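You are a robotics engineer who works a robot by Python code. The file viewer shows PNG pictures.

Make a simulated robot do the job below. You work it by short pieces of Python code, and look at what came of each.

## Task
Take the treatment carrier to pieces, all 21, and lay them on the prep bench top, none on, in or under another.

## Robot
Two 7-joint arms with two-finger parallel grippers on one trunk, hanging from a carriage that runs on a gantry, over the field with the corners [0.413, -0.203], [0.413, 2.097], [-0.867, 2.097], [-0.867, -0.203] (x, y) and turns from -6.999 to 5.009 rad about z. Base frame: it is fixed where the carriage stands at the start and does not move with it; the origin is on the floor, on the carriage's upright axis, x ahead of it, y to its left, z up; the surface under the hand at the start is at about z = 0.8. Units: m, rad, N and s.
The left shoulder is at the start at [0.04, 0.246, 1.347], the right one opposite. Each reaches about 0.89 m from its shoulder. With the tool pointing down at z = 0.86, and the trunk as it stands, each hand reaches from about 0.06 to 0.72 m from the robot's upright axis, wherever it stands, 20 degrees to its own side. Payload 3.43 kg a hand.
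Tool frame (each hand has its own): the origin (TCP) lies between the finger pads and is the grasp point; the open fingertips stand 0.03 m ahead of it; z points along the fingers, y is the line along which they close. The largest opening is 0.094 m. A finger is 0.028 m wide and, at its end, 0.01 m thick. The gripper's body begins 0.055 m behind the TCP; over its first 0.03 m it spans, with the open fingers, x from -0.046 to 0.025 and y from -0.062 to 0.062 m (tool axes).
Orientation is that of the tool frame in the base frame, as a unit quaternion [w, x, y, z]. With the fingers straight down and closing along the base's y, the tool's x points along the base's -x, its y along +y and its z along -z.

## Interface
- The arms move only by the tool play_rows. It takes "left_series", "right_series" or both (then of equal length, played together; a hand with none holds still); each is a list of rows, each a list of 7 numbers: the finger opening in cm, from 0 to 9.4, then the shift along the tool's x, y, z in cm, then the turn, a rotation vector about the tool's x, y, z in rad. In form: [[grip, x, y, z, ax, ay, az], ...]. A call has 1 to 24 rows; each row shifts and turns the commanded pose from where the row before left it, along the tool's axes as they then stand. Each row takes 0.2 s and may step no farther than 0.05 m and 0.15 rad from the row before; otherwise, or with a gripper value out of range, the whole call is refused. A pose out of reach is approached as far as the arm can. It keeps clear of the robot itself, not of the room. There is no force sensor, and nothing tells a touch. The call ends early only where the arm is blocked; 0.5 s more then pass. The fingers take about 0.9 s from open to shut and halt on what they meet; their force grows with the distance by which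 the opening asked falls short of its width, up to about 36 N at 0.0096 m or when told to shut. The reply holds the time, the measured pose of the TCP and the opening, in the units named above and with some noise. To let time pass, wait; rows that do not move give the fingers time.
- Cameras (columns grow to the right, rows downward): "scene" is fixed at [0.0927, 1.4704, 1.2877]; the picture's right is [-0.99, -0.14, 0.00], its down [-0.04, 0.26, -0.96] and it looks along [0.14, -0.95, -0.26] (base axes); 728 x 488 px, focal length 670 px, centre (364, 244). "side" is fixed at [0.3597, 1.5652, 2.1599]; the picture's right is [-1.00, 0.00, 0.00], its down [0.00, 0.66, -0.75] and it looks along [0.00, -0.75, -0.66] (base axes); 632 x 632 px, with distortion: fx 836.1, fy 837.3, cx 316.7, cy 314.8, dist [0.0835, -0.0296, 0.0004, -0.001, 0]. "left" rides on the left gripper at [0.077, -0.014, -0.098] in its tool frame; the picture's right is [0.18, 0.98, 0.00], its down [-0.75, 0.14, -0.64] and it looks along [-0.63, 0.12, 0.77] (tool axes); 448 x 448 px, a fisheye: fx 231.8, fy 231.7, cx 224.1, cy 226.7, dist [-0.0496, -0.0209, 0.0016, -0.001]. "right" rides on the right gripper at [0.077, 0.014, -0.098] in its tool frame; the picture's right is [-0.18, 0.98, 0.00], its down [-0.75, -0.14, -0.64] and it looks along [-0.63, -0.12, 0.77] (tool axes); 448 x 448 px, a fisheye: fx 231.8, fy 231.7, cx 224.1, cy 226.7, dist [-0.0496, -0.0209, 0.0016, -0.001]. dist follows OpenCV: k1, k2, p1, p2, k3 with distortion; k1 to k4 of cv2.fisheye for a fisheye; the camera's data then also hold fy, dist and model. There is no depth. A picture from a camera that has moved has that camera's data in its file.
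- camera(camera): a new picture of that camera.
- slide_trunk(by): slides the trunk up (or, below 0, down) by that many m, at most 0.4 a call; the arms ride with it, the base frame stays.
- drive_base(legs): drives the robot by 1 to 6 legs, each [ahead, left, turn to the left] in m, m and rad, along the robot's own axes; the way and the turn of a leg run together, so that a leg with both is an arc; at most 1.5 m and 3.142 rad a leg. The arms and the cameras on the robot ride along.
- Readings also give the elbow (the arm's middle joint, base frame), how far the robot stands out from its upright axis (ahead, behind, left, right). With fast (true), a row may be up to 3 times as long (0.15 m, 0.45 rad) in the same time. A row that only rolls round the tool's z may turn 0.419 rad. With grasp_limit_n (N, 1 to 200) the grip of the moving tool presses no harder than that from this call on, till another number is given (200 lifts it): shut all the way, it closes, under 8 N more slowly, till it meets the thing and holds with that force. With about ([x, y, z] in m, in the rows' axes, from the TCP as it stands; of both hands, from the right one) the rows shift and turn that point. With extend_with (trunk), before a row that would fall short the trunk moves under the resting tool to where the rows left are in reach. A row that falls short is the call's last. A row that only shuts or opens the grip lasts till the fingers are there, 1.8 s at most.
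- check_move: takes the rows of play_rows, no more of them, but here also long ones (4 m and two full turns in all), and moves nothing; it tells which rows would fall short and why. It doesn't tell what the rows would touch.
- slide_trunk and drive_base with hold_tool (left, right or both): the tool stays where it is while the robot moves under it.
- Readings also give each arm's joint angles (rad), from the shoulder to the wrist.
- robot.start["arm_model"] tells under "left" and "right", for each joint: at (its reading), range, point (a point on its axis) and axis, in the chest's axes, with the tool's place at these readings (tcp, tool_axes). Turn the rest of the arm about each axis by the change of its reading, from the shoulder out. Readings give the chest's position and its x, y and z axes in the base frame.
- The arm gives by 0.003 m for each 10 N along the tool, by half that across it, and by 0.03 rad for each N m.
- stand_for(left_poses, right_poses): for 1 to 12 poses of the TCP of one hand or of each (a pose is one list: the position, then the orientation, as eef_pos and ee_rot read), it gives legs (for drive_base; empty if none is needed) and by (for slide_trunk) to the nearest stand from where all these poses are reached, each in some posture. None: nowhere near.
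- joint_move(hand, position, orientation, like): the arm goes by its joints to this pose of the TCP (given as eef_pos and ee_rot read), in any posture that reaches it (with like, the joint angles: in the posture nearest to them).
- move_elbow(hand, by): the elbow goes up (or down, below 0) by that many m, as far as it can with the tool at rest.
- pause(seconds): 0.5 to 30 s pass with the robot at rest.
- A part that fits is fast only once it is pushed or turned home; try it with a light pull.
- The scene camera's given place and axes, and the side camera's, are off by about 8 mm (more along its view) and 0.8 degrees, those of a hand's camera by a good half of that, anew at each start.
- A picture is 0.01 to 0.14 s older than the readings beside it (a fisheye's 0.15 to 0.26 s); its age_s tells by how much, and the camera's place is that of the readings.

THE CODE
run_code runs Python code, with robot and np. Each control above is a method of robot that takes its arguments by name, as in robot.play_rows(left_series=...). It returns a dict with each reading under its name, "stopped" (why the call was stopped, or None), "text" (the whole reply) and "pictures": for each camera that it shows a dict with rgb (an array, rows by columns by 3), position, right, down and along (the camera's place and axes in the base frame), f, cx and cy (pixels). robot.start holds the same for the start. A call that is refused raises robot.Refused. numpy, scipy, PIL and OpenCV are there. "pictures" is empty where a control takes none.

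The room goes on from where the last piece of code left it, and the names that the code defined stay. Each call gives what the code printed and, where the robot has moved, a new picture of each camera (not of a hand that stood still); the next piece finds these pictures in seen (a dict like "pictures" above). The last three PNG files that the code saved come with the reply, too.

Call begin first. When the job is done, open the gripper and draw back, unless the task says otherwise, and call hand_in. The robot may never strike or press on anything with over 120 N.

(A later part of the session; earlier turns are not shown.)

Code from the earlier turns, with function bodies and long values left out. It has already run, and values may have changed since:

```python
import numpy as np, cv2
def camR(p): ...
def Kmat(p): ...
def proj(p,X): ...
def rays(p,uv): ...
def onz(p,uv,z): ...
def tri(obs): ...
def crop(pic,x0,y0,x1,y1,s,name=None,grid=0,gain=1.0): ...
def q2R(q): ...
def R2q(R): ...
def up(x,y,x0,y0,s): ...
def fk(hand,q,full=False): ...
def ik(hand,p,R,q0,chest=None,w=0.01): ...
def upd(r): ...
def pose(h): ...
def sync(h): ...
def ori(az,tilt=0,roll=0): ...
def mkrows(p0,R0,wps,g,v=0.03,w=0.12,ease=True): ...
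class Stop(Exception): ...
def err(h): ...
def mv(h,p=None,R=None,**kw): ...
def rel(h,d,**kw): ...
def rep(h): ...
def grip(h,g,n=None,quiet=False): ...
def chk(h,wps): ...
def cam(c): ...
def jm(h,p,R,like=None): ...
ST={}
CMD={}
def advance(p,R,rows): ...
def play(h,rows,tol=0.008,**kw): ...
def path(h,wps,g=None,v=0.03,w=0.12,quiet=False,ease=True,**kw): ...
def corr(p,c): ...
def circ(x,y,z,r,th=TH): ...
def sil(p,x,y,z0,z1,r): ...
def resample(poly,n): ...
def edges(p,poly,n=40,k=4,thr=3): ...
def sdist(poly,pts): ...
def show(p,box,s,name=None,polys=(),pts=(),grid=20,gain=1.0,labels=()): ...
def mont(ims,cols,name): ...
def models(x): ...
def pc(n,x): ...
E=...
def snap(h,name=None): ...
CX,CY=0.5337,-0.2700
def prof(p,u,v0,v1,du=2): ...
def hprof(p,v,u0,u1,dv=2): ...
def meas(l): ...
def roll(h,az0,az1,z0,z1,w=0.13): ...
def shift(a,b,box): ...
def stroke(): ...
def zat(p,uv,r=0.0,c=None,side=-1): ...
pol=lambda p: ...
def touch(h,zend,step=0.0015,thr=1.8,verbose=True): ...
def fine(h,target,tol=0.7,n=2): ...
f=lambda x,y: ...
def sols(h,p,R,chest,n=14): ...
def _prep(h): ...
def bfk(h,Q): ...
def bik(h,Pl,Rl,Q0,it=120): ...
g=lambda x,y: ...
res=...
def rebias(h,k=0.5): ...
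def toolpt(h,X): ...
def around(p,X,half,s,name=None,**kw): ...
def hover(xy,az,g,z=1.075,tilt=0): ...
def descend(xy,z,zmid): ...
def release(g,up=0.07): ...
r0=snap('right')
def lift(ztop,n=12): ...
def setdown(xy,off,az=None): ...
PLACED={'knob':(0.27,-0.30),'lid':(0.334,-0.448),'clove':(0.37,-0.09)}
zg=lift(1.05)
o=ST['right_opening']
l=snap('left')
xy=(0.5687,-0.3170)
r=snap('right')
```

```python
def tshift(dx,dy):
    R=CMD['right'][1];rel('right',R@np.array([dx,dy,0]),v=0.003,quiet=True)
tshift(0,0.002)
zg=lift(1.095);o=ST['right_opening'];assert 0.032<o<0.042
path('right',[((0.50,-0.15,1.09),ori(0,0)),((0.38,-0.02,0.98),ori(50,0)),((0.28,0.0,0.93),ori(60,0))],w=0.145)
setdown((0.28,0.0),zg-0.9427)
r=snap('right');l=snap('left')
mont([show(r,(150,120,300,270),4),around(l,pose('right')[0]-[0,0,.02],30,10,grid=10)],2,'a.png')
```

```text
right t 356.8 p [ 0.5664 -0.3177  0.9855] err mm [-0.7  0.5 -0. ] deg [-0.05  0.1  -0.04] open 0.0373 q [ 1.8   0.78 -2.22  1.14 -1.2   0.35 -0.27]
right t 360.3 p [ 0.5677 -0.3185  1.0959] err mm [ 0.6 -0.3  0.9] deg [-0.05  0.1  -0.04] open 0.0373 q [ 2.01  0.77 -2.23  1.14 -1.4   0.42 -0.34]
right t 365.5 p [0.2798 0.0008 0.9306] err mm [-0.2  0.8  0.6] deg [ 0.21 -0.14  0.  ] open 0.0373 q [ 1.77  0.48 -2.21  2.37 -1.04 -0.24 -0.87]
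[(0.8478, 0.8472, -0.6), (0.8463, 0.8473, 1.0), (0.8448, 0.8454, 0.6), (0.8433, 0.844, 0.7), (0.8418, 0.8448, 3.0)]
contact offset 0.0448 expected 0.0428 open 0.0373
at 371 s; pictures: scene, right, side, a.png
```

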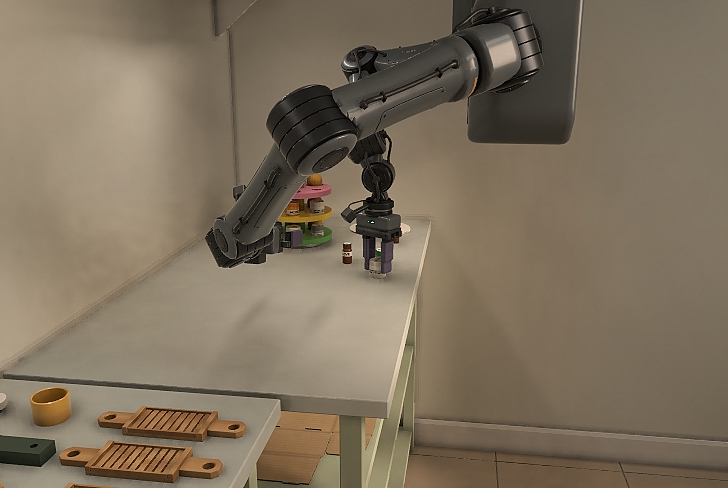

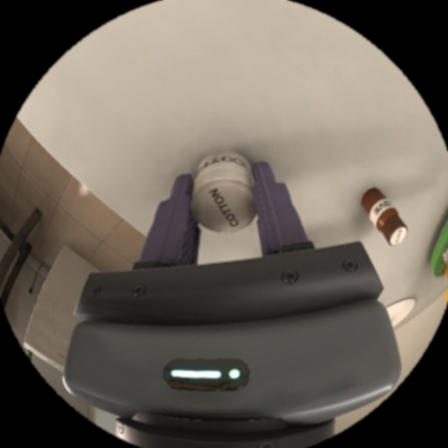

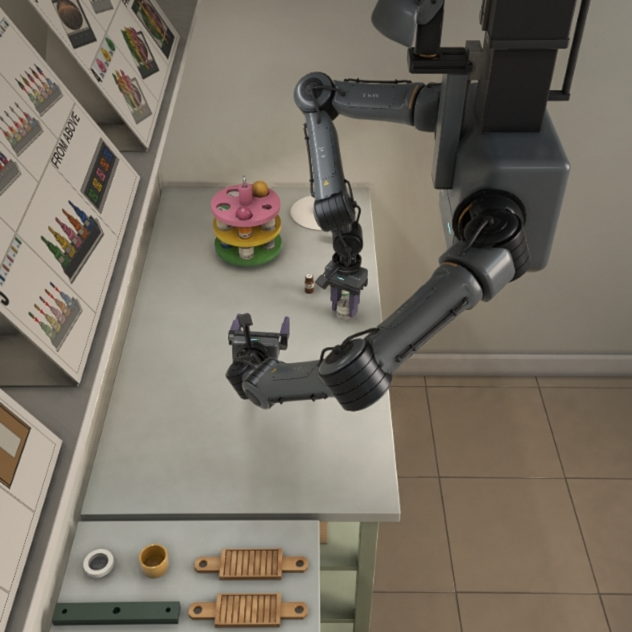

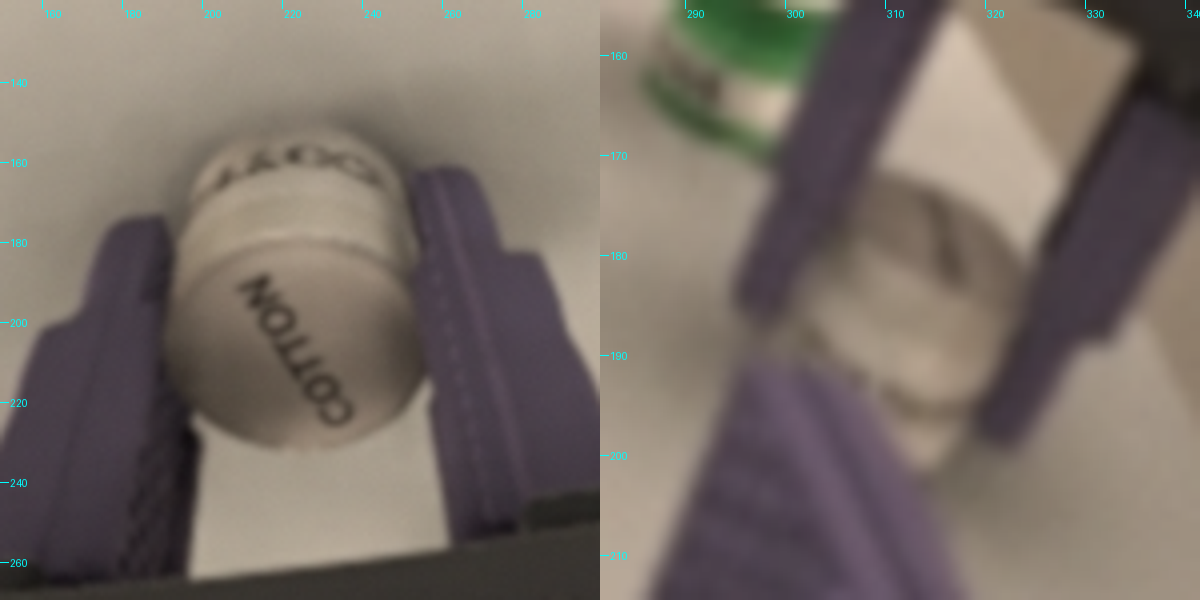

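```python
release(5.6,up=0.08);PLACED['cotton']=(0.28,0.0)
path('right',[((0.40,-0.06,1.0),ori(40,0)),((0.48,-0.16,1.07),ori(40,0))],w=0.145,quiet=True)
E0=np.array([0.5357,-0.2081,0.956])
mv('right',(0.5357,-0.205,1.025),ori(0,0),g=8.0,w=0.145);a=snap('right','e1')
mv('right',(0.5357,-0.205,1.025),ori(89,0),w=0.145);b=snap('right','e2')
mv('left',(0.54,0.02,0.935),ori(-90,90));c=snap('left','e3')
mont([around(a,E0,45,6,gain=1.3),around(b,E0,45,6,gain=1.3),around(c,E0,30,9,gain=1.2)],3,'a.png')
```

```text
right t 372.5 p [0.2801 0.0024 0.8451] err mm [0.1 2.4 1. ] deg [ 0.16 -0.11  0.  ] open 0.0559 q [ 1.52  0.48 -2.24  2.18 -1.   -0.41 -1.03]
right t 379.6 p [ 0.537  -0.2054  1.0253] err mm [ 1.3 -0.4  0.3] deg [0.   0.34 0.  ] open 0.0796 q [ 1.9   0.79 -2.11  1.51 -1.28  0.25 -0.88]
right t 382.7 p [ 0.5347 -0.2042  1.026 ] err mm [-1.   0.8  1. ] deg [-0.08 -0.08 -0.05] open 0.0803 q [ 1.98  0.76 -2.26  1.55 -1.18  0.3  -2.38]
left t 385.0 p [0.5385 0.0178 0.9352] err mm [-1.5 -2.2  0.2] deg [-0. -0. -0.] open 0.0941 q [ 1.    0.23 -1.76  1.    0.26  0.78 -1.99]
at 385 s; pictures: scene, right, left, side, a.png
```

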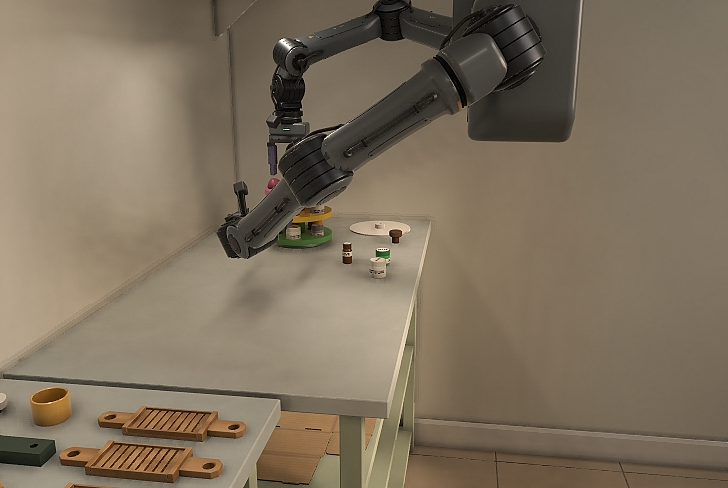

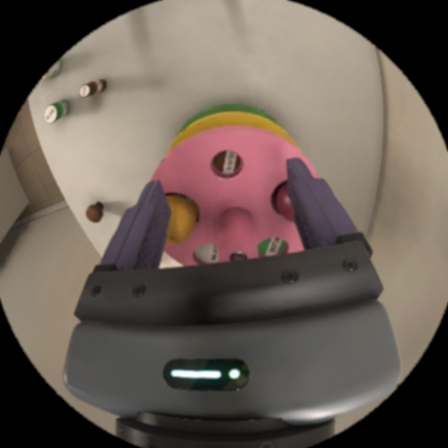

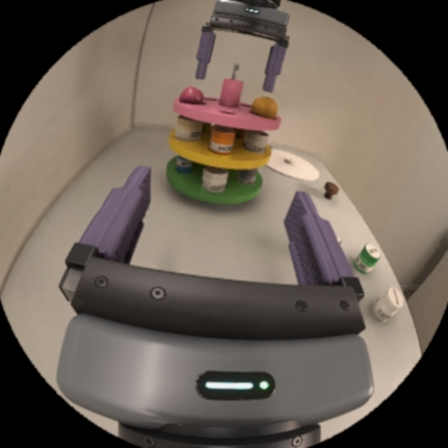

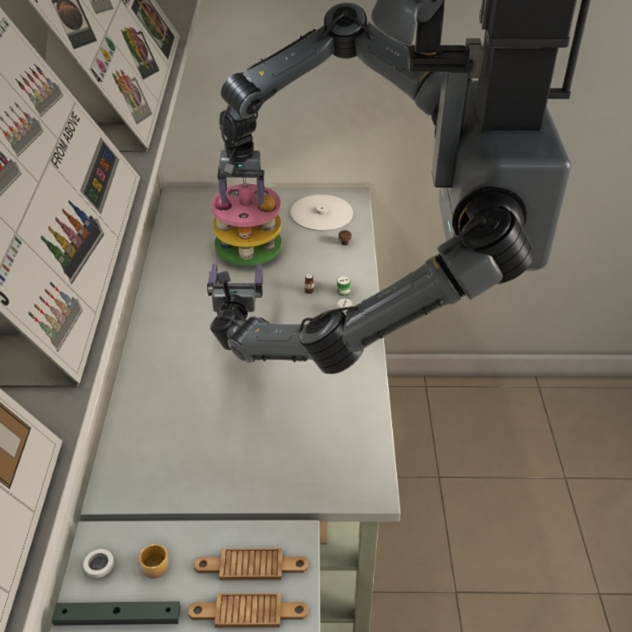

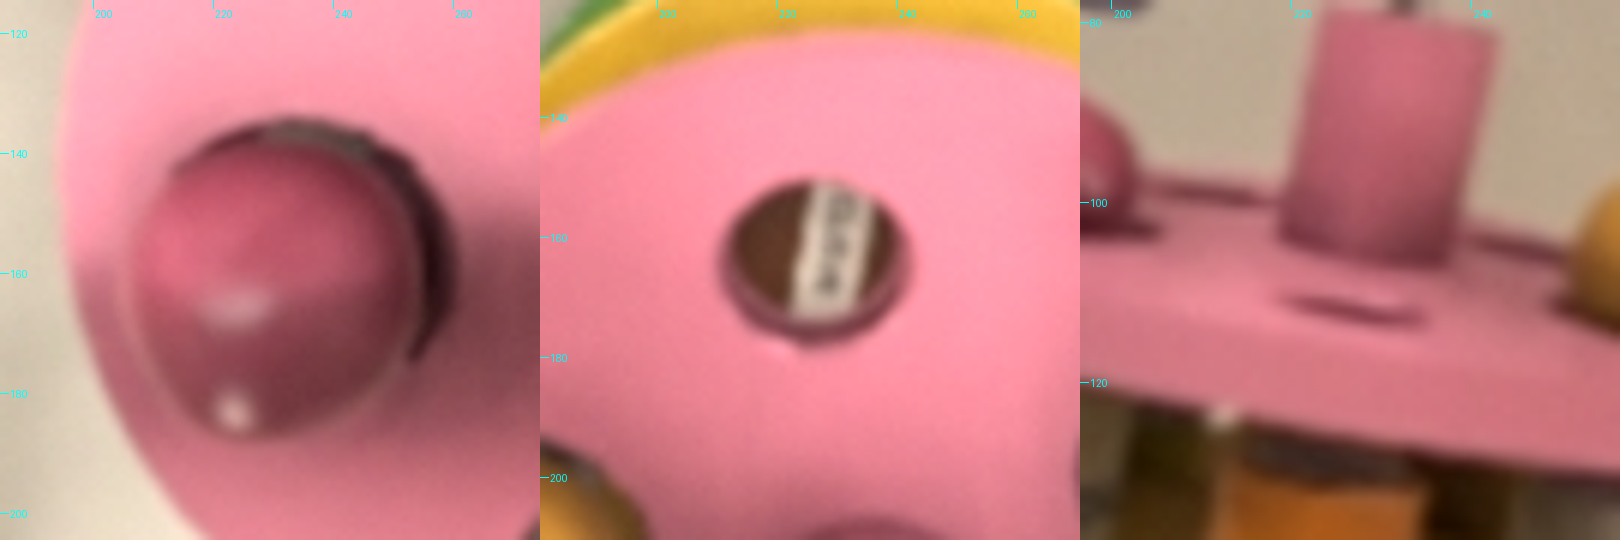

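```python
mv('right',(0.5357,-0.205,1.08),None,v=0.015)
mv('right',(0.535,-0.26,1.08),ori(89,0));a=snap('right','e4')
mv('right',(0.535,-0.27,1.08),ori(0,0),w=0.145);b=snap('right','e5')
mv('right',(0.47,-0.27,1.08),ori(0,0),w=0.145);c=snap('right','e6')
ims=[around(p,(CX,CY,.955),100,3.5,polys=[proj(p,circ(.535,-.27,.952,.089)),proj(p,circ(.535,-.27,.999,.016))]) for p in (a,b,c)]
mont(ims,2,'a.png')
for p in (a,b,c): print((proj(p,(CX,CY,.955))[0]-100).astype(int))
```

```text
right t 386.4 p [ 0.5344 -0.2053  1.0803] err mm [-1.3 -0.3  0.3] deg [-0.08 -0.08 -0.05] open 0.0803 q [ 2.08  0.76 -2.24  1.56 -1.27  0.36 -2.4 ]
right t 387.6 p [ 0.5328 -0.2613  1.0813] err mm [-2.2 -1.3  1.3] deg [-0.08 -0.08 -0.05] open 0.0803 q [ 2.1   0.83 -2.29  1.49 -1.29  0.37 -2.55]
right t 390.6 p [ 0.5352 -0.2704  1.0802] err mm [ 0.2 -0.4  0.2] deg [ 0.11  0.11 -0.11] open 0.0803 q [ 2.03  0.87 -2.17  1.44 -1.38  0.32 -1.06]
right t 392.1 p [ 0.4707 -0.2701  1.0808] err mm [ 0.7 -0.1  0.8] deg [-0.11  0.    0.11] open 0.0803 q [ 2.12  1.05 -2.17  1.73 -1.42  0.24 -0.96]
[127  48]
[125  40]
[114 -19]
at 392 s; pictures: scene, right, left, side, a.png
```

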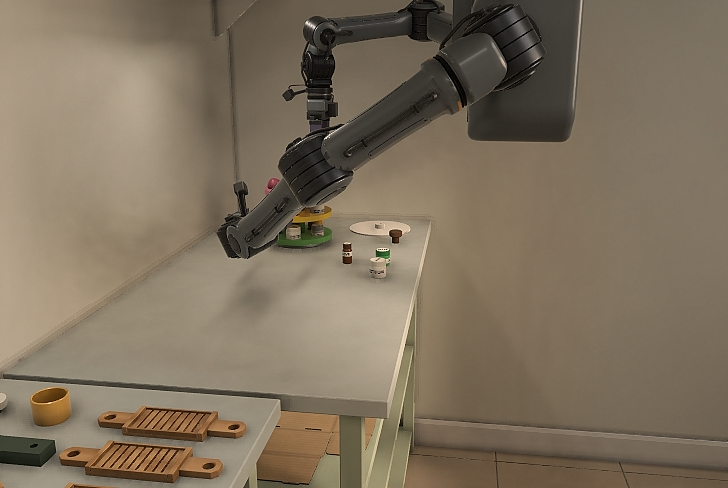

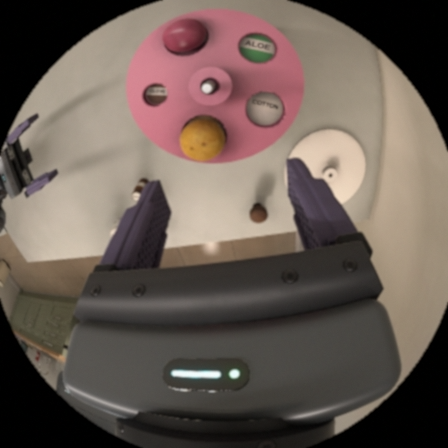

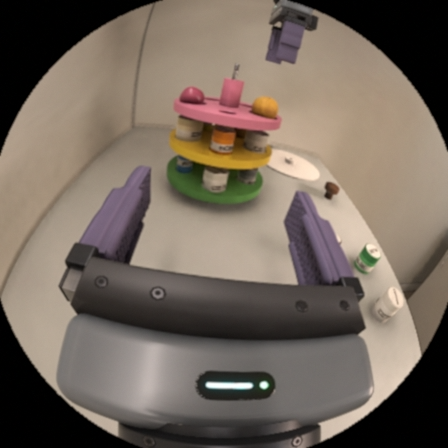

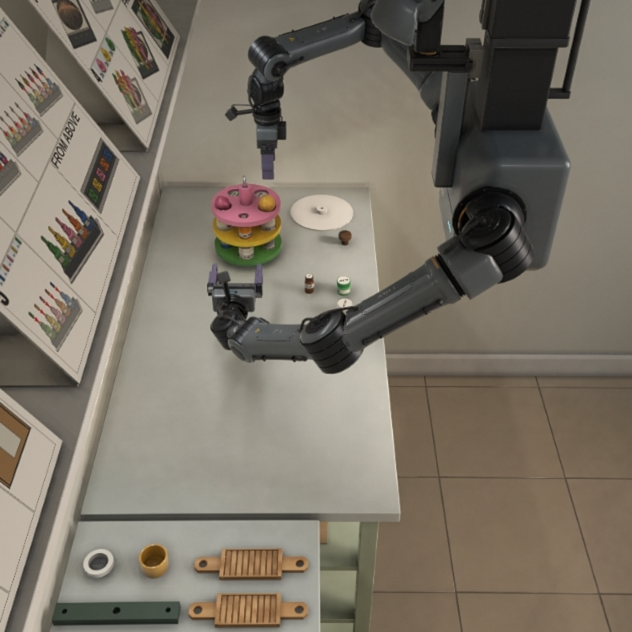

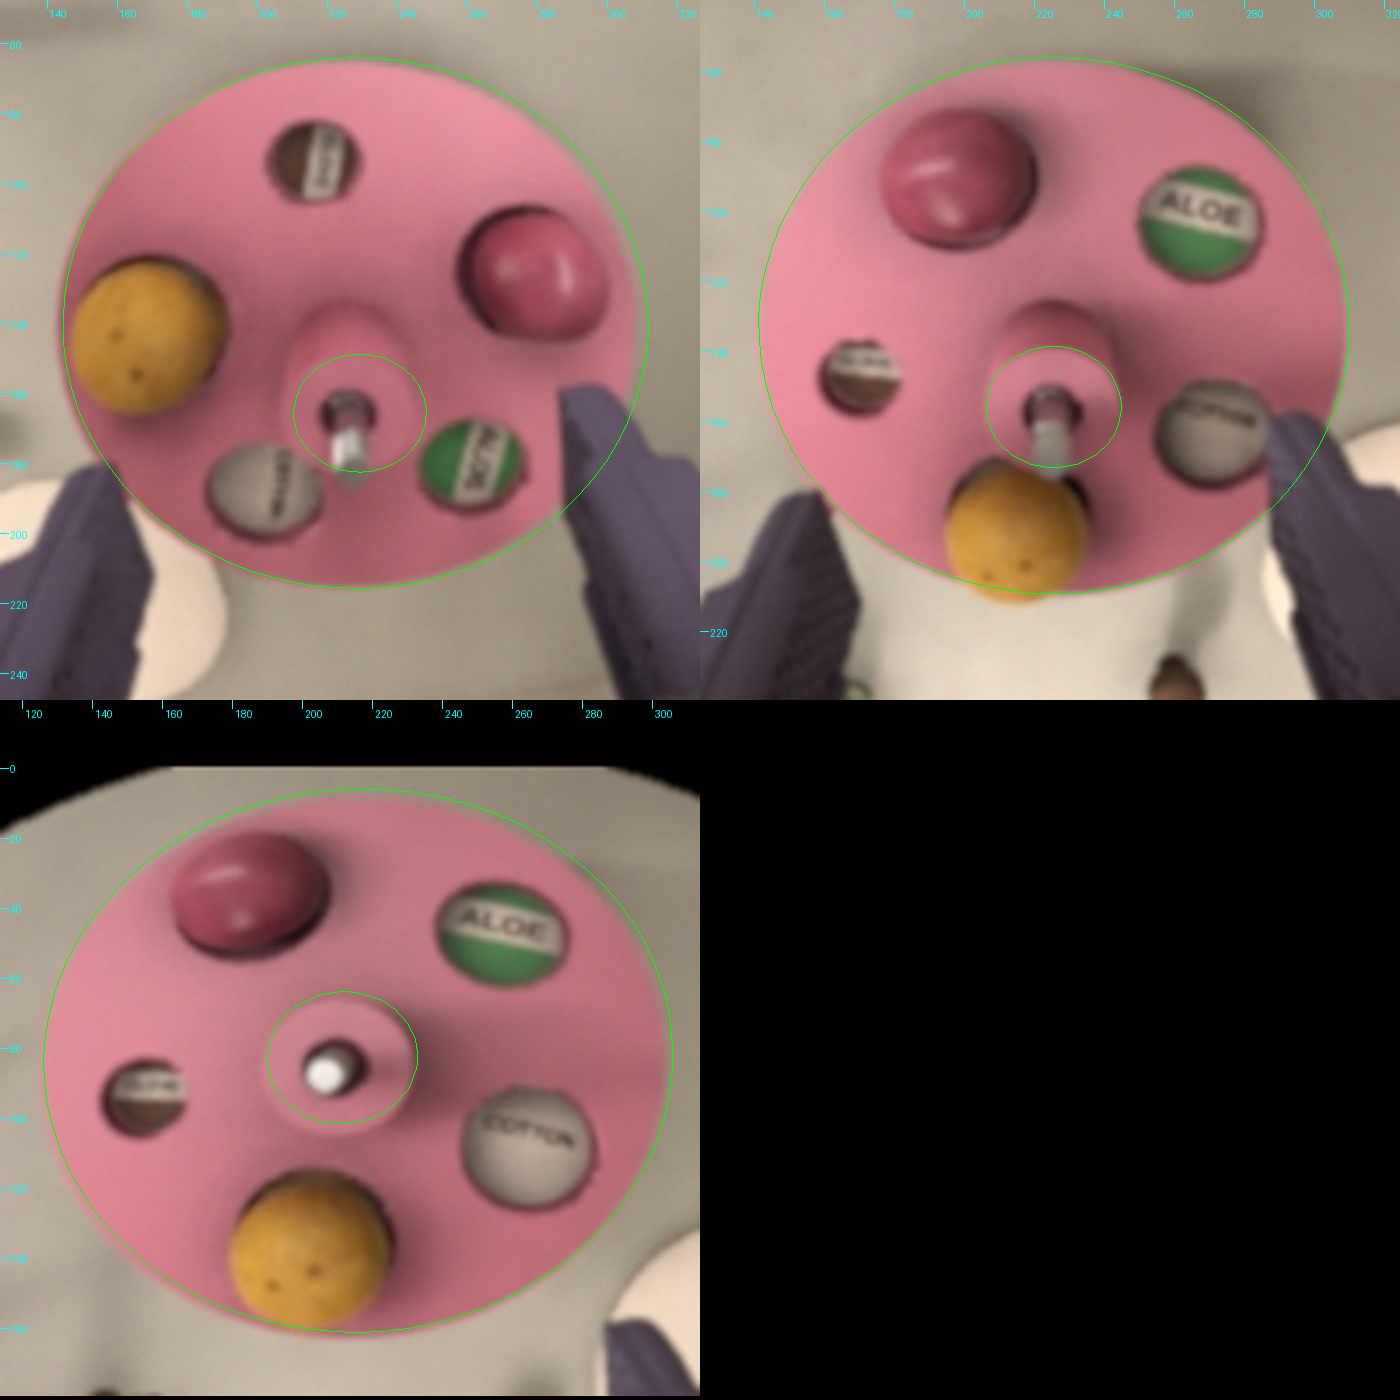

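```python
mv('left',(0.575,-0.10,0.925),ori(-95,92));c2=snap('left','e7')
fa=lambda x,y:(127+x/3.5-.5,48+y/3.5-.5);fb=lambda x,y:(125+(x-700)/3.5-.5,40+y/3.5-.5);fc=lambda x,y:(114+x/3.5-.5,-19+(y-700)/3.5-.5)
E,res=tri([(a,fa(540,275)),(b,fb(957,175)),(c,fc(248,890))]);print('egg',E,res)
Sp,res=tri([(a,fa(147,341)),(b,fb(1017,535)),(c,fc(310,1256))]);print('sponge',Sp,res)
mont([around(c2,E,32,9,gain=1.2,grid=10),around(c2,Sp,32,9,gain=1.2,grid=10)],2,'a.png')
print((proj(c2,E)[0]-32).astype(int),(proj(c2,Sp)[0]-32).astype(int))
```

```text
NOT PLAYED: left hand would fall short: row 5, 6, 7 (row 5: the arm is stretched; short by 0.017 m and 0.017 rad; the last pose is in reach with the trunk moved by -0.2 m; with extend_with the robot looks for a place from which the rows are in reach)
Traceback (most recent call last):
  File "code58", line 2, in <module>
    mv('left',(0.575,-0.10,0.925),ori(-95,92));c2=snap('left','e7')
    ~~^^^^^^^^^^^^^^^^^^^^^^^^^^^^^^^^^^^^^^^^
Stop: reach
at 392 s; pictures: scene, side
```

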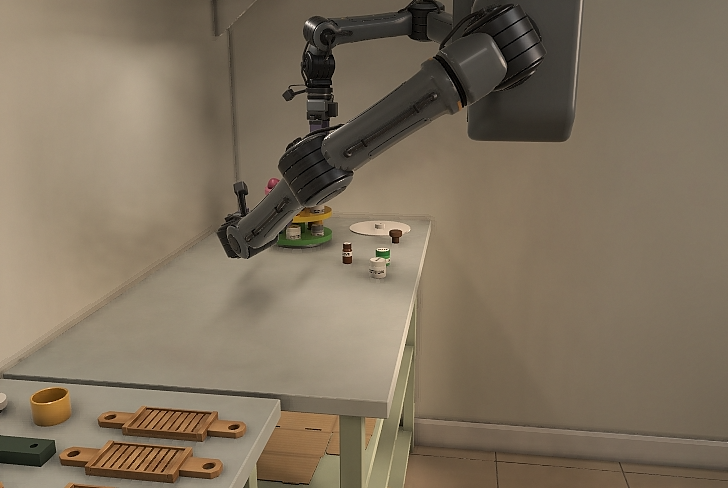

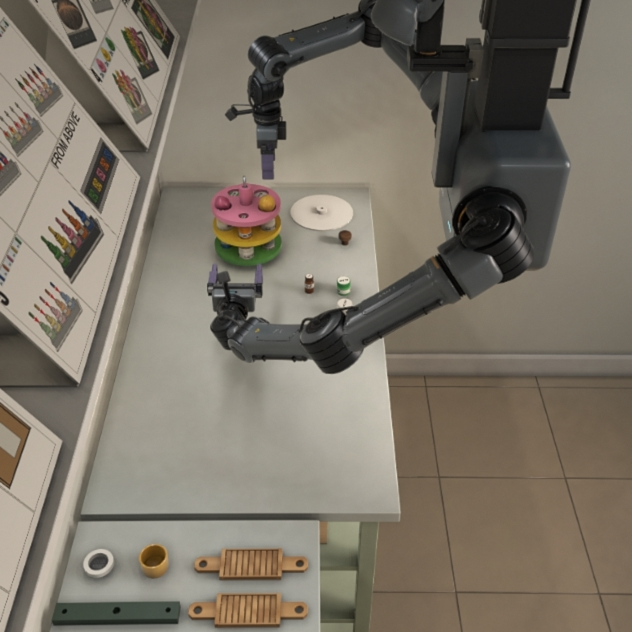

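```python
mv('left',(0.535,-0.10,0.925),ori(-82,92));c2=snap('left','e7')
fa=lambda x,y:(127+x/3.5-.5,48+y/3.5-.5);fb=lambda x,y:(125+(x-700)/3.5-.5,40+y/3.5-.5);fc=lambda x,y:(114+x/3.5-.5,-19+(y-700)/3.5-.5)
E,res=tri([(a,fa(540,275)),(b,fb(957,175)),(c,fc(248,890))]);print('egg',E,res)
Sp,res=tri([(a,fa(147,341)),(b,fb(1017,535)),(c,fc(310,1256))]);print('sponge',Sp,res)
mont([around(c2,E,32,9,gain=1.2,grid=10),around(c2,Sp,32,9,gain=1.2,grid=10)],2,'a.png')
print((proj(c2,E)[0]-32).astype(int),(proj(c2,Sp)[0]-32).astype(int))
```

```text
left t 393.9 p [ 0.5349 -0.1017  0.9245] err mm [-0.1 -1.7 -0.5] deg [ 0.06 -0.2   0.15] open 0.0941 q [ 0.9  -0.09 -1.69  0.72  0.29  0.64 -2.04]
egg [ 0.5915 -0.2537  0.9548] [[0.7, -0.7], [-0.2, 1.1], [1.1, -0.4]]
sponge [ 0.4796 -0.2487  0.9654] [[0.2, -0.9], [0.3, 1.2], [0.5, -1.0]]
[163  80] [264  94]
at 394 s; pictures: scene, left, side, a.png
```

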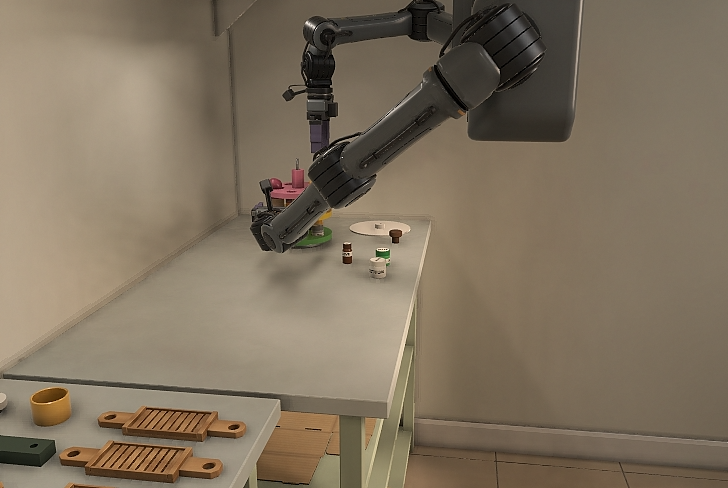

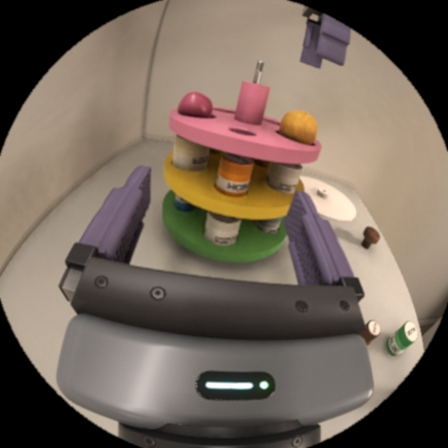

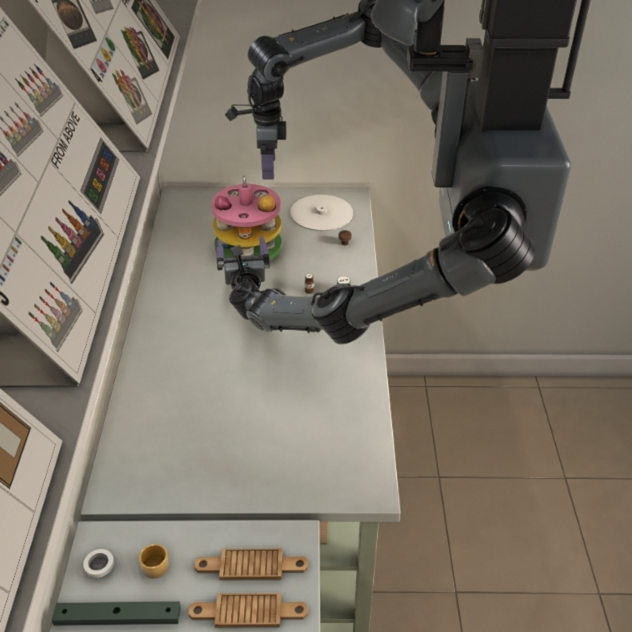

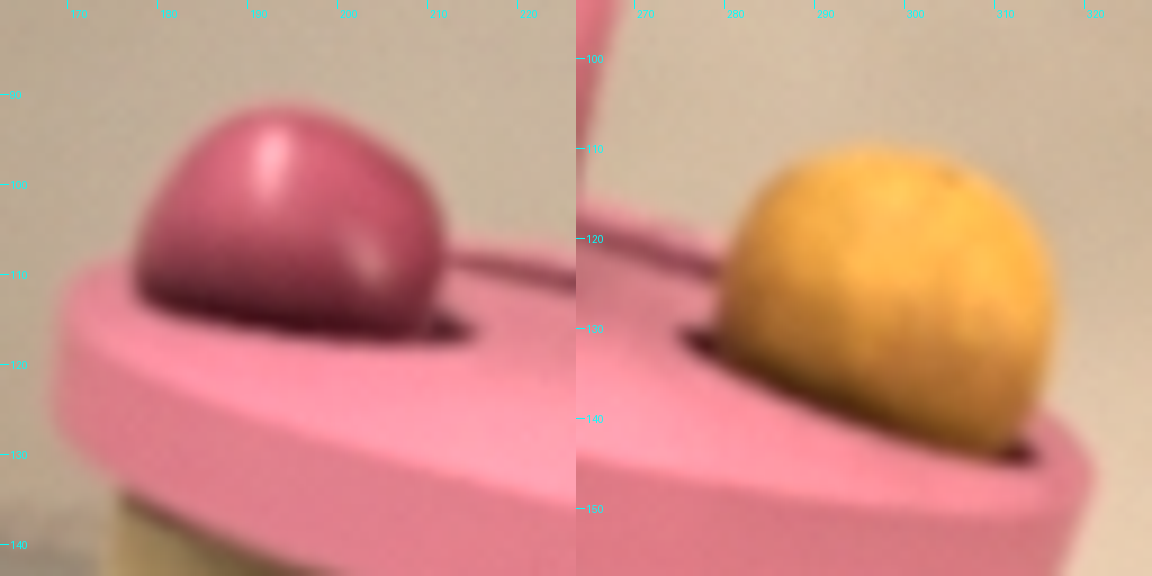

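```python
mv('left',(0.52,0.16,0.92),ori(-95,88))
xy=(0.4787,-0.2495)
hover(xy,-20,6.0)
descend(xy,0.985,1.03)
r=snap('right')
show(r,(150,120,300,270),4,'a.png',polys=[proj(r,circ(*xy,.963,.021))])
```

```text
left t 396.4 p [0.5175 0.1597 0.9187] err mm [-2.5 -0.3 -1.3] deg [-0.1   0.14  0.36] open 0.0941 q [ 1.03  0.52 -1.83  1.16  0.28  0.97 -2.02]
right t 397.9 p [ 0.4794 -0.2506  1.0771] err mm [ 0.7 -1.1  2.1] deg [ 0.02  0.11 -0.15] open 0.0651 q [ 2.12  0.99 -2.2   1.73 -1.37  0.26 -0.55]
right t 401.6 p [ 0.4766 -0.2491  0.9852] err mm [-2.1  0.4  0.2] deg [-0.04  0.25  0.  ] open 0.0598 q [ 1.93  0.98 -2.24  1.7  -1.19  0.15 -0.54]
at 402 s; pictures: scene, right, left, side, a.png
```

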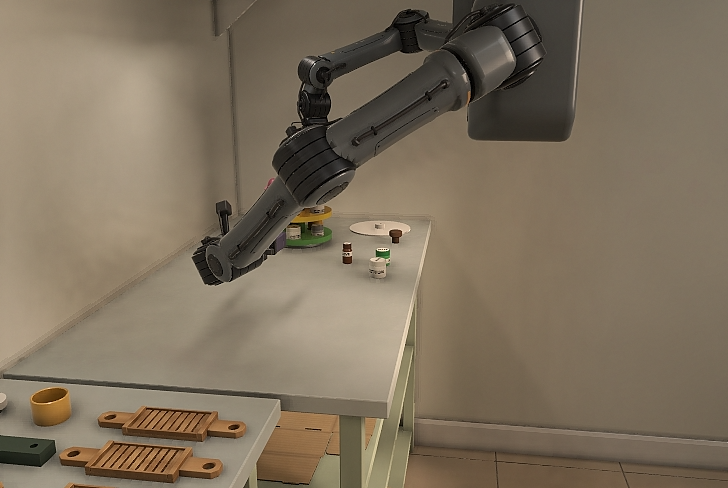

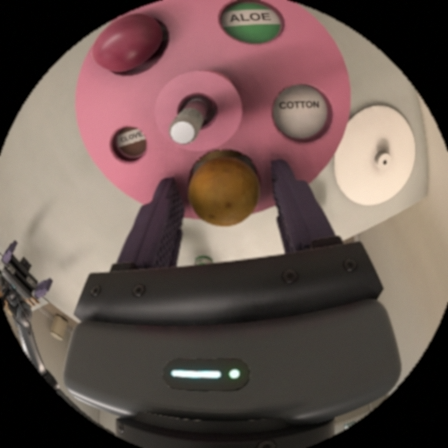

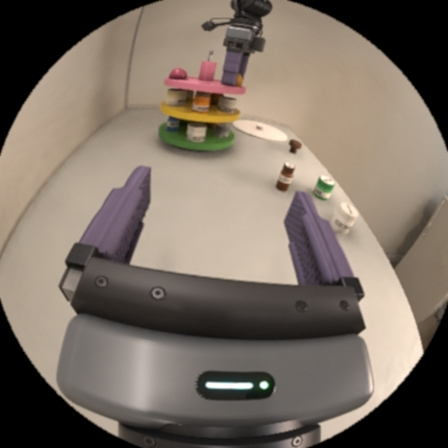

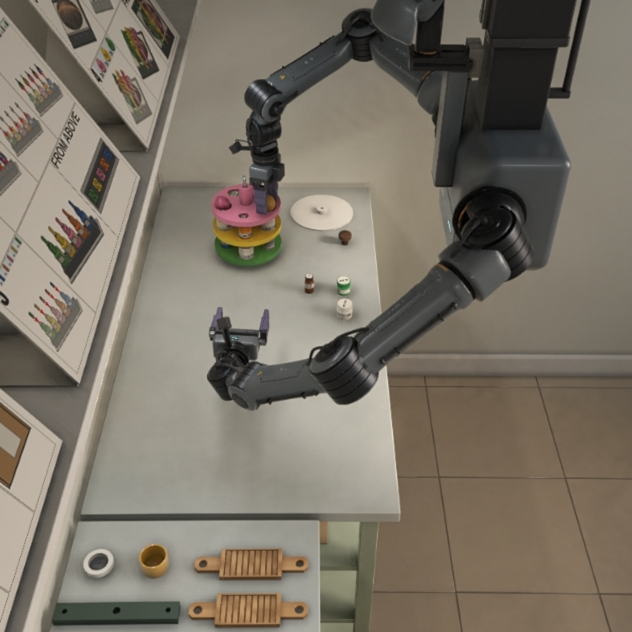

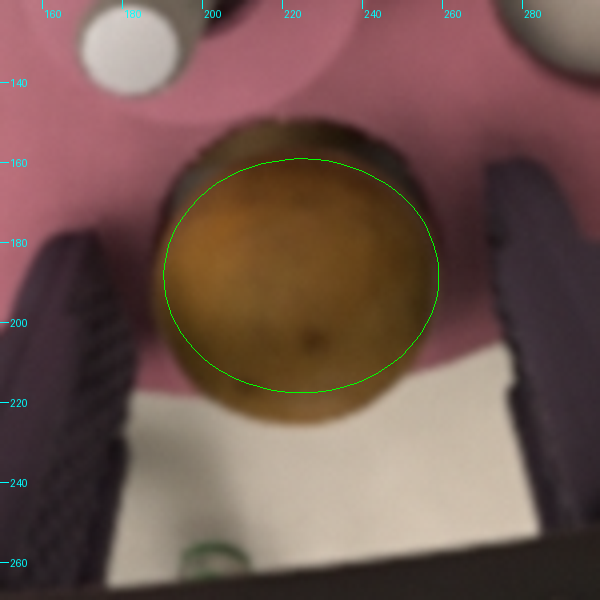

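```python
zg=lift(1.045,n=8)
path('right',[((0.46,-0.13,1.04),ori(20,0)),((0.46,-0.08,0.97),ori(60,0))],w=0.145)
r=snap('right');l=snap('left');P0=pose('right')[0]
mont([show(r,(150,120,300,270),4),around(l,P0-[0,0,.02],30,10,grid=10)],2,'a.png');print(zg,P0,(proj(l,P0-[0,0,.02])[0]-30).astype(int))
```

```text
right t 403.3 p [ 0.4768 -0.2493  0.9851] err mm [-1.9  0.2  0.1] deg [-0.06  0.13  0.  ] open 0.0422 q [ 1.93  0.98 -2.24  1.7  -1.19  0.15 -0.54]
right t 406.3 p [ 0.4785 -0.2483  1.046 ] err mm [-0.2  1.2  1. ] deg [-0.06  0.13  0.11] open 0.0422 q [ 2.07  0.98 -2.23  1.74 -1.3   0.23 -0.54]
right t 409.6 p [ 0.46   -0.0797  0.9702] err mm [0.  0.3 0.2] deg [-0.1  -0.06 -0.16] open 0.0422 q [ 1.88  0.65 -2.2   1.88 -1.08  0.11 -1.45]
0.9851 [ 0.46   -0.0797  0.9702] [225  71]
at 410 s; pictures: scene, right, side, a.png
```

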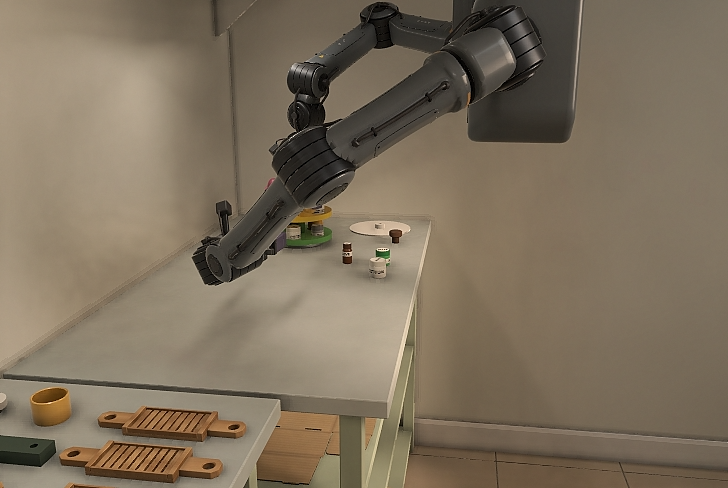

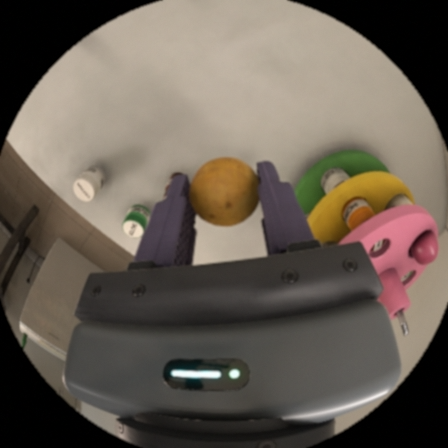

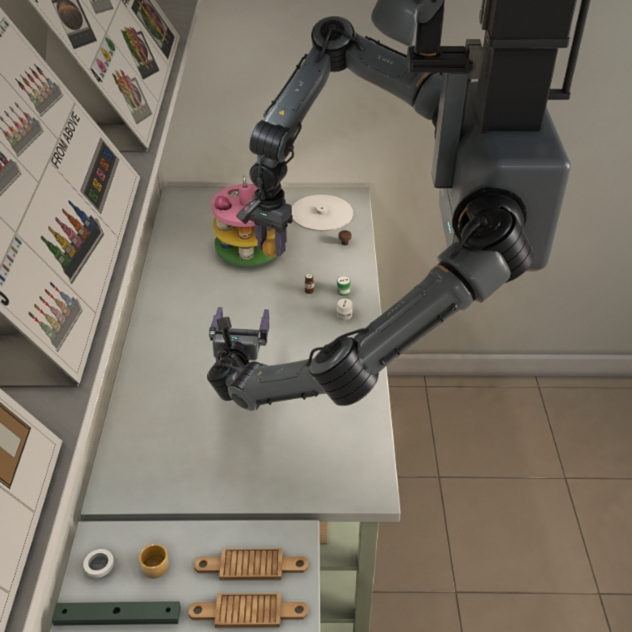

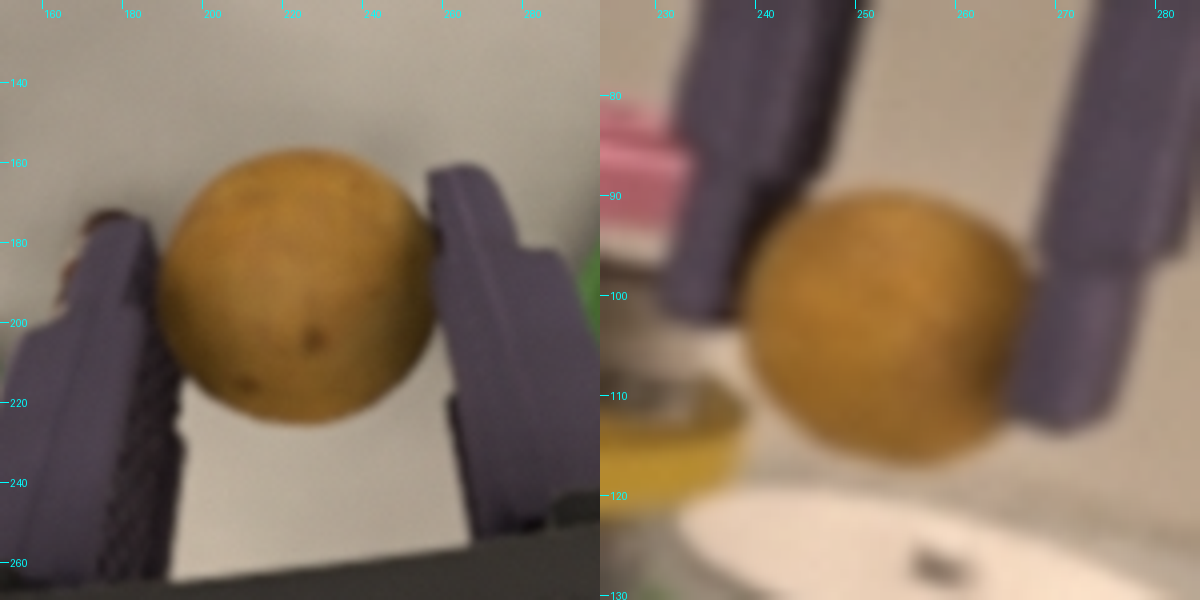

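```python
setdown((0.46,-0.08),zg-0.9427)
r0=snap('right')
p=pose('right')[0];c=CMD['right'][0]
if p[2]-c[2]>0.0012: rel('right',[0,0,p[2]-c[2]-0.0007],v=0.003,quiet=True)
grip('right',5.2);upd(robot.pause(seconds=1.5));r1=snap('right');l=snap('left')
mont([show(r0,(150,120,300,270),3),show(r1,(150,120,300,270),3),around(l,pose('right')[0]-[0,0,.02],30,7.5,grid=10)],3,'a.png')
```

```text
[(0.8474, 0.8479, 0.5), (0.8459, 0.8476, 1.7), (0.8444, 0.8449, 0.5), (0.8429, 0.844, 1.1), (0.8414, 0.8426, 1.2), (0.8399, 0.8426, 2.7)]
contact offset 0.0426 expected 0.0424 open 0.0422
right t 417.7 p [ 0.46   -0.0789  0.8421] err mm [0.  1.1 0.2] deg [-0.03 -0.12 -0.22] open 0.0522 q [ 1.54  0.61 -2.15  1.67 -0.98 -0.08 -1.58]
at 419 s; pictures: scene, right, side, a.png
```

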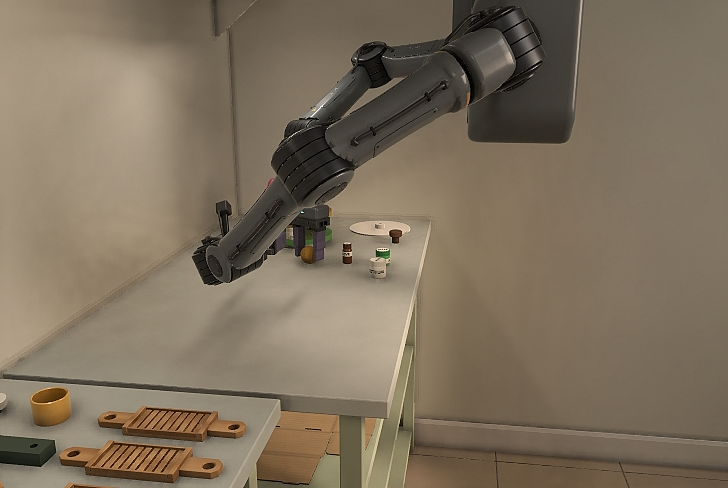

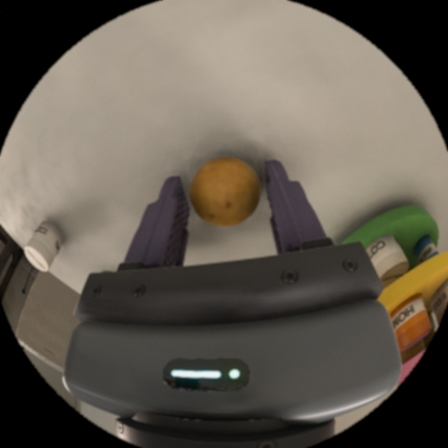

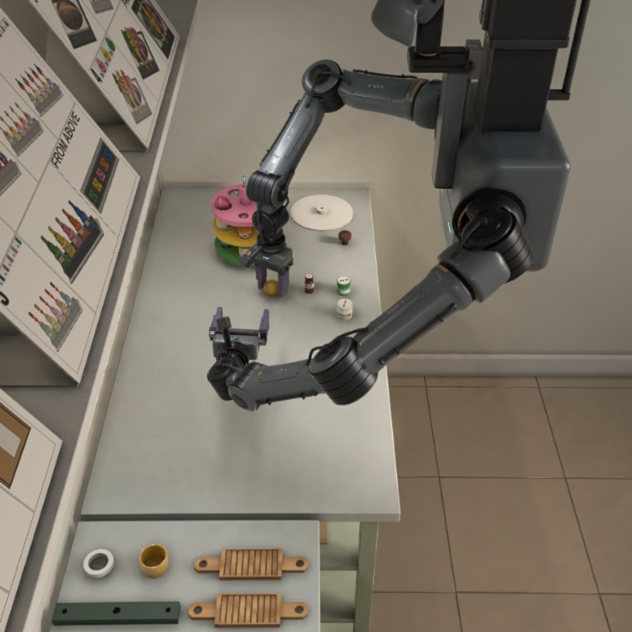

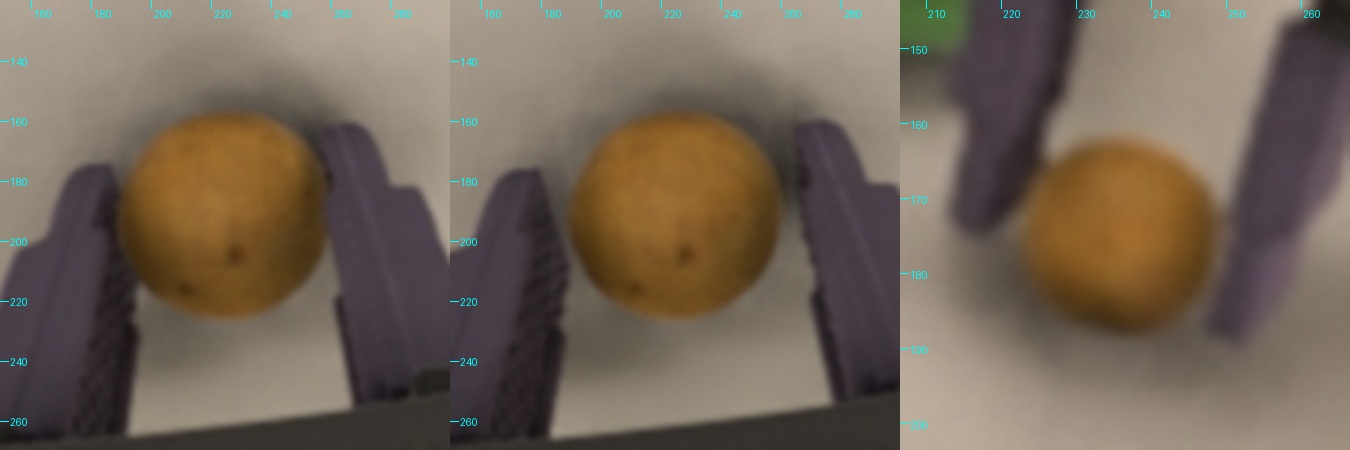

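```python
grip('right',6.0,quiet=True);rel('right',[0,0,0.08],v=0.015,quiet=True);rebias('right');PLACED['sponge1']=(0.46,-0.08)
mv('right',(0.52,-0.12,1.07),ori(40,0),w=0.145,quiet=True)
xy=(0.5925,-0.2530)
hover(xy,17,6.0)
descend(xy,0.984,1.03)
r=snap('right');l=snap('left')
mont([show(r,(150,120,300,270),4,polys=[proj(r,circ(*xy,.958,.02))]),around(l,(*xy,.96),30,10,grid=10)],2,'a.png')
```

```text
right t 426.0 p [ 0.5909 -0.2516  1.0747] err mm [-1.6  1.4 -0.3] deg [ 0.15 -0.21  0.25] open 0.0604 q [ 1.95  0.66 -2.21  1.17 -1.32  0.43 -1.42]
right t 429.3 p [ 0.5912 -0.2535  0.9856] err mm [-1.3 -0.5  1.6] deg [-0.05 -0.02  0.03] open 0.0604 q [ 1.8   0.65 -2.24  1.14 -1.15  0.38 -1.37]
at 429 s; pictures: scene, right, side, a.png
```

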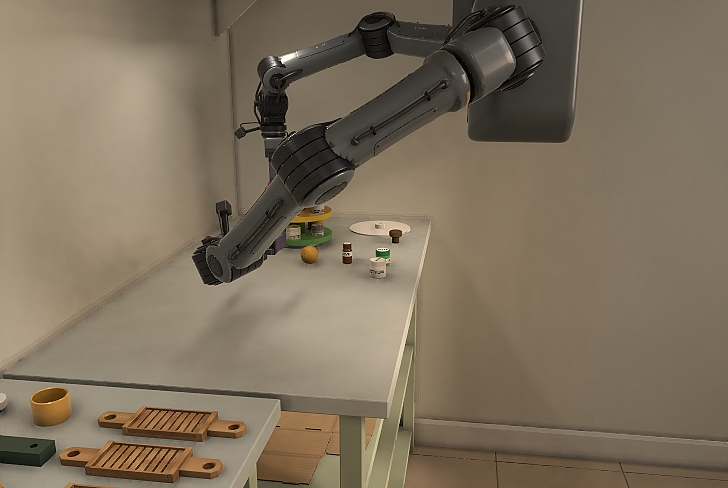

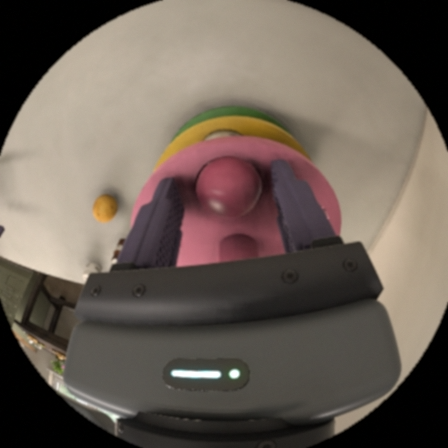

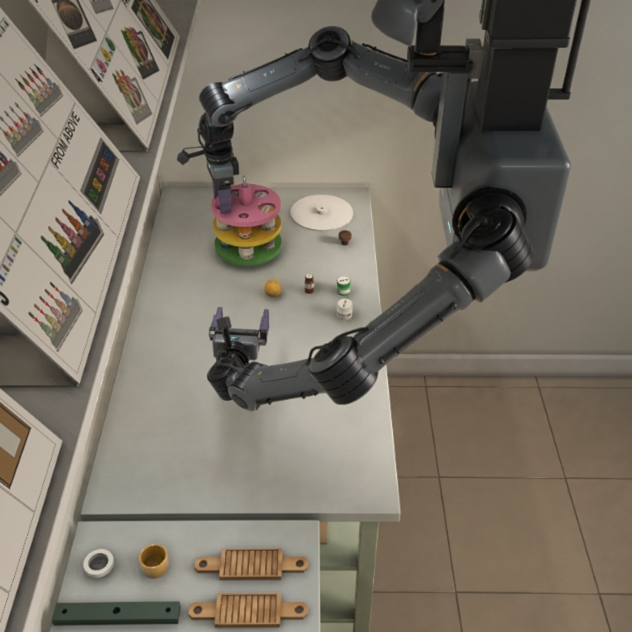

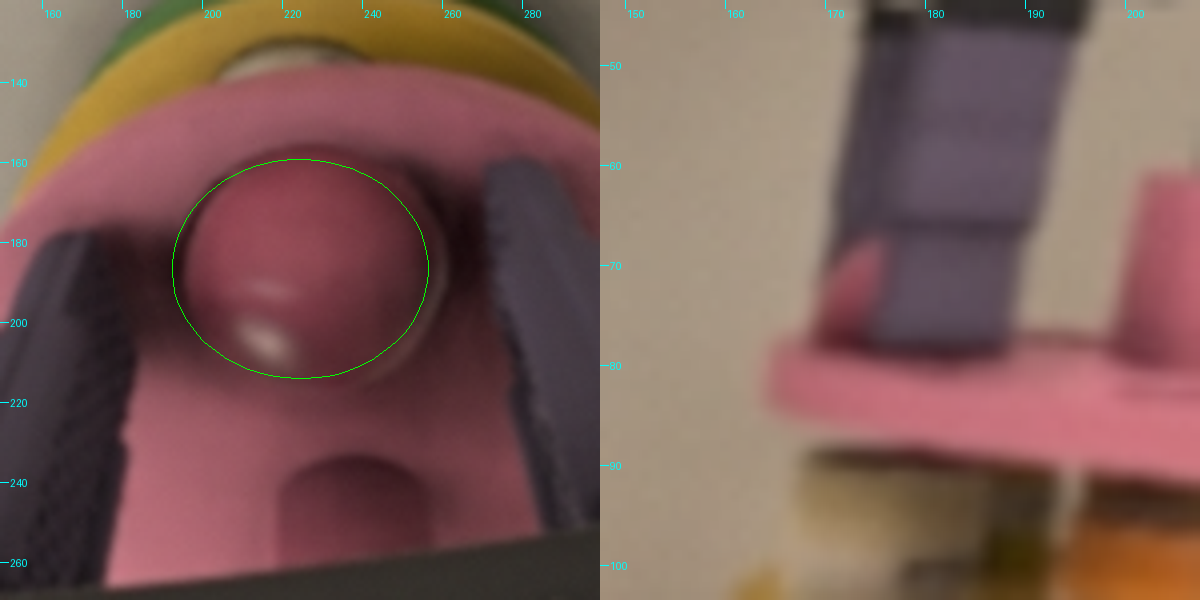

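```python
rel('right',CMD['right'][1]@np.array([0.001,0.002,0.0015]),v=0.003)
r0=snap('right')
grip('right',0,n=12);zg=pose('right')[0][2];r1=snap('right')
rel('right',[0,0,0.02],v=0.004);upd(robot.pause(seconds=1));rep('right')
r=snap('right');l=snap('left')
mont([show(k,(150,120,300,270),3) for k in (r0,r1,r)]+[around(l,(*xy,.97),30,7.5,grid=10)],4,'a.png')
```

```text
right t 429.8 p [ 0.5935 -0.254   0.9819] err mm [-0.5  0.6 -0.6] deg [-0.05 -0.02  0.14] open 0.0604 q [ 1.79  0.65 -2.24  1.13 -1.15  0.39 -1.38]
right t 431.9 p [ 0.5933 -0.2541  0.9817] err mm [-0.7  0.5 -0.8] deg [-0.05 -0.02  0.14] open 0.0396 q [ 1.79  0.65 -2.24  1.13 -1.15  0.39 -1.38]
right t 433.5 p [ 0.5928 -0.2562  0.9998] err mm [-1.2 -1.6 -2.7] deg [ 0.08 -0.12  0.14] open 0.0396 q [ 1.83  0.65 -2.24  1.14 -1.18  0.4  -1.39]
right t 434.5 p [ 0.5927 -0.2561  0.9996] err mm [-1.3 -1.5 -2.9] deg [-0.05 -0.02  0.14] open 0.0396 q [ 1.83  0.65 -2.24  1.14 -1.18  0.4  -1.39]
at 435 s; pictures: scene, right, side, a.png
```

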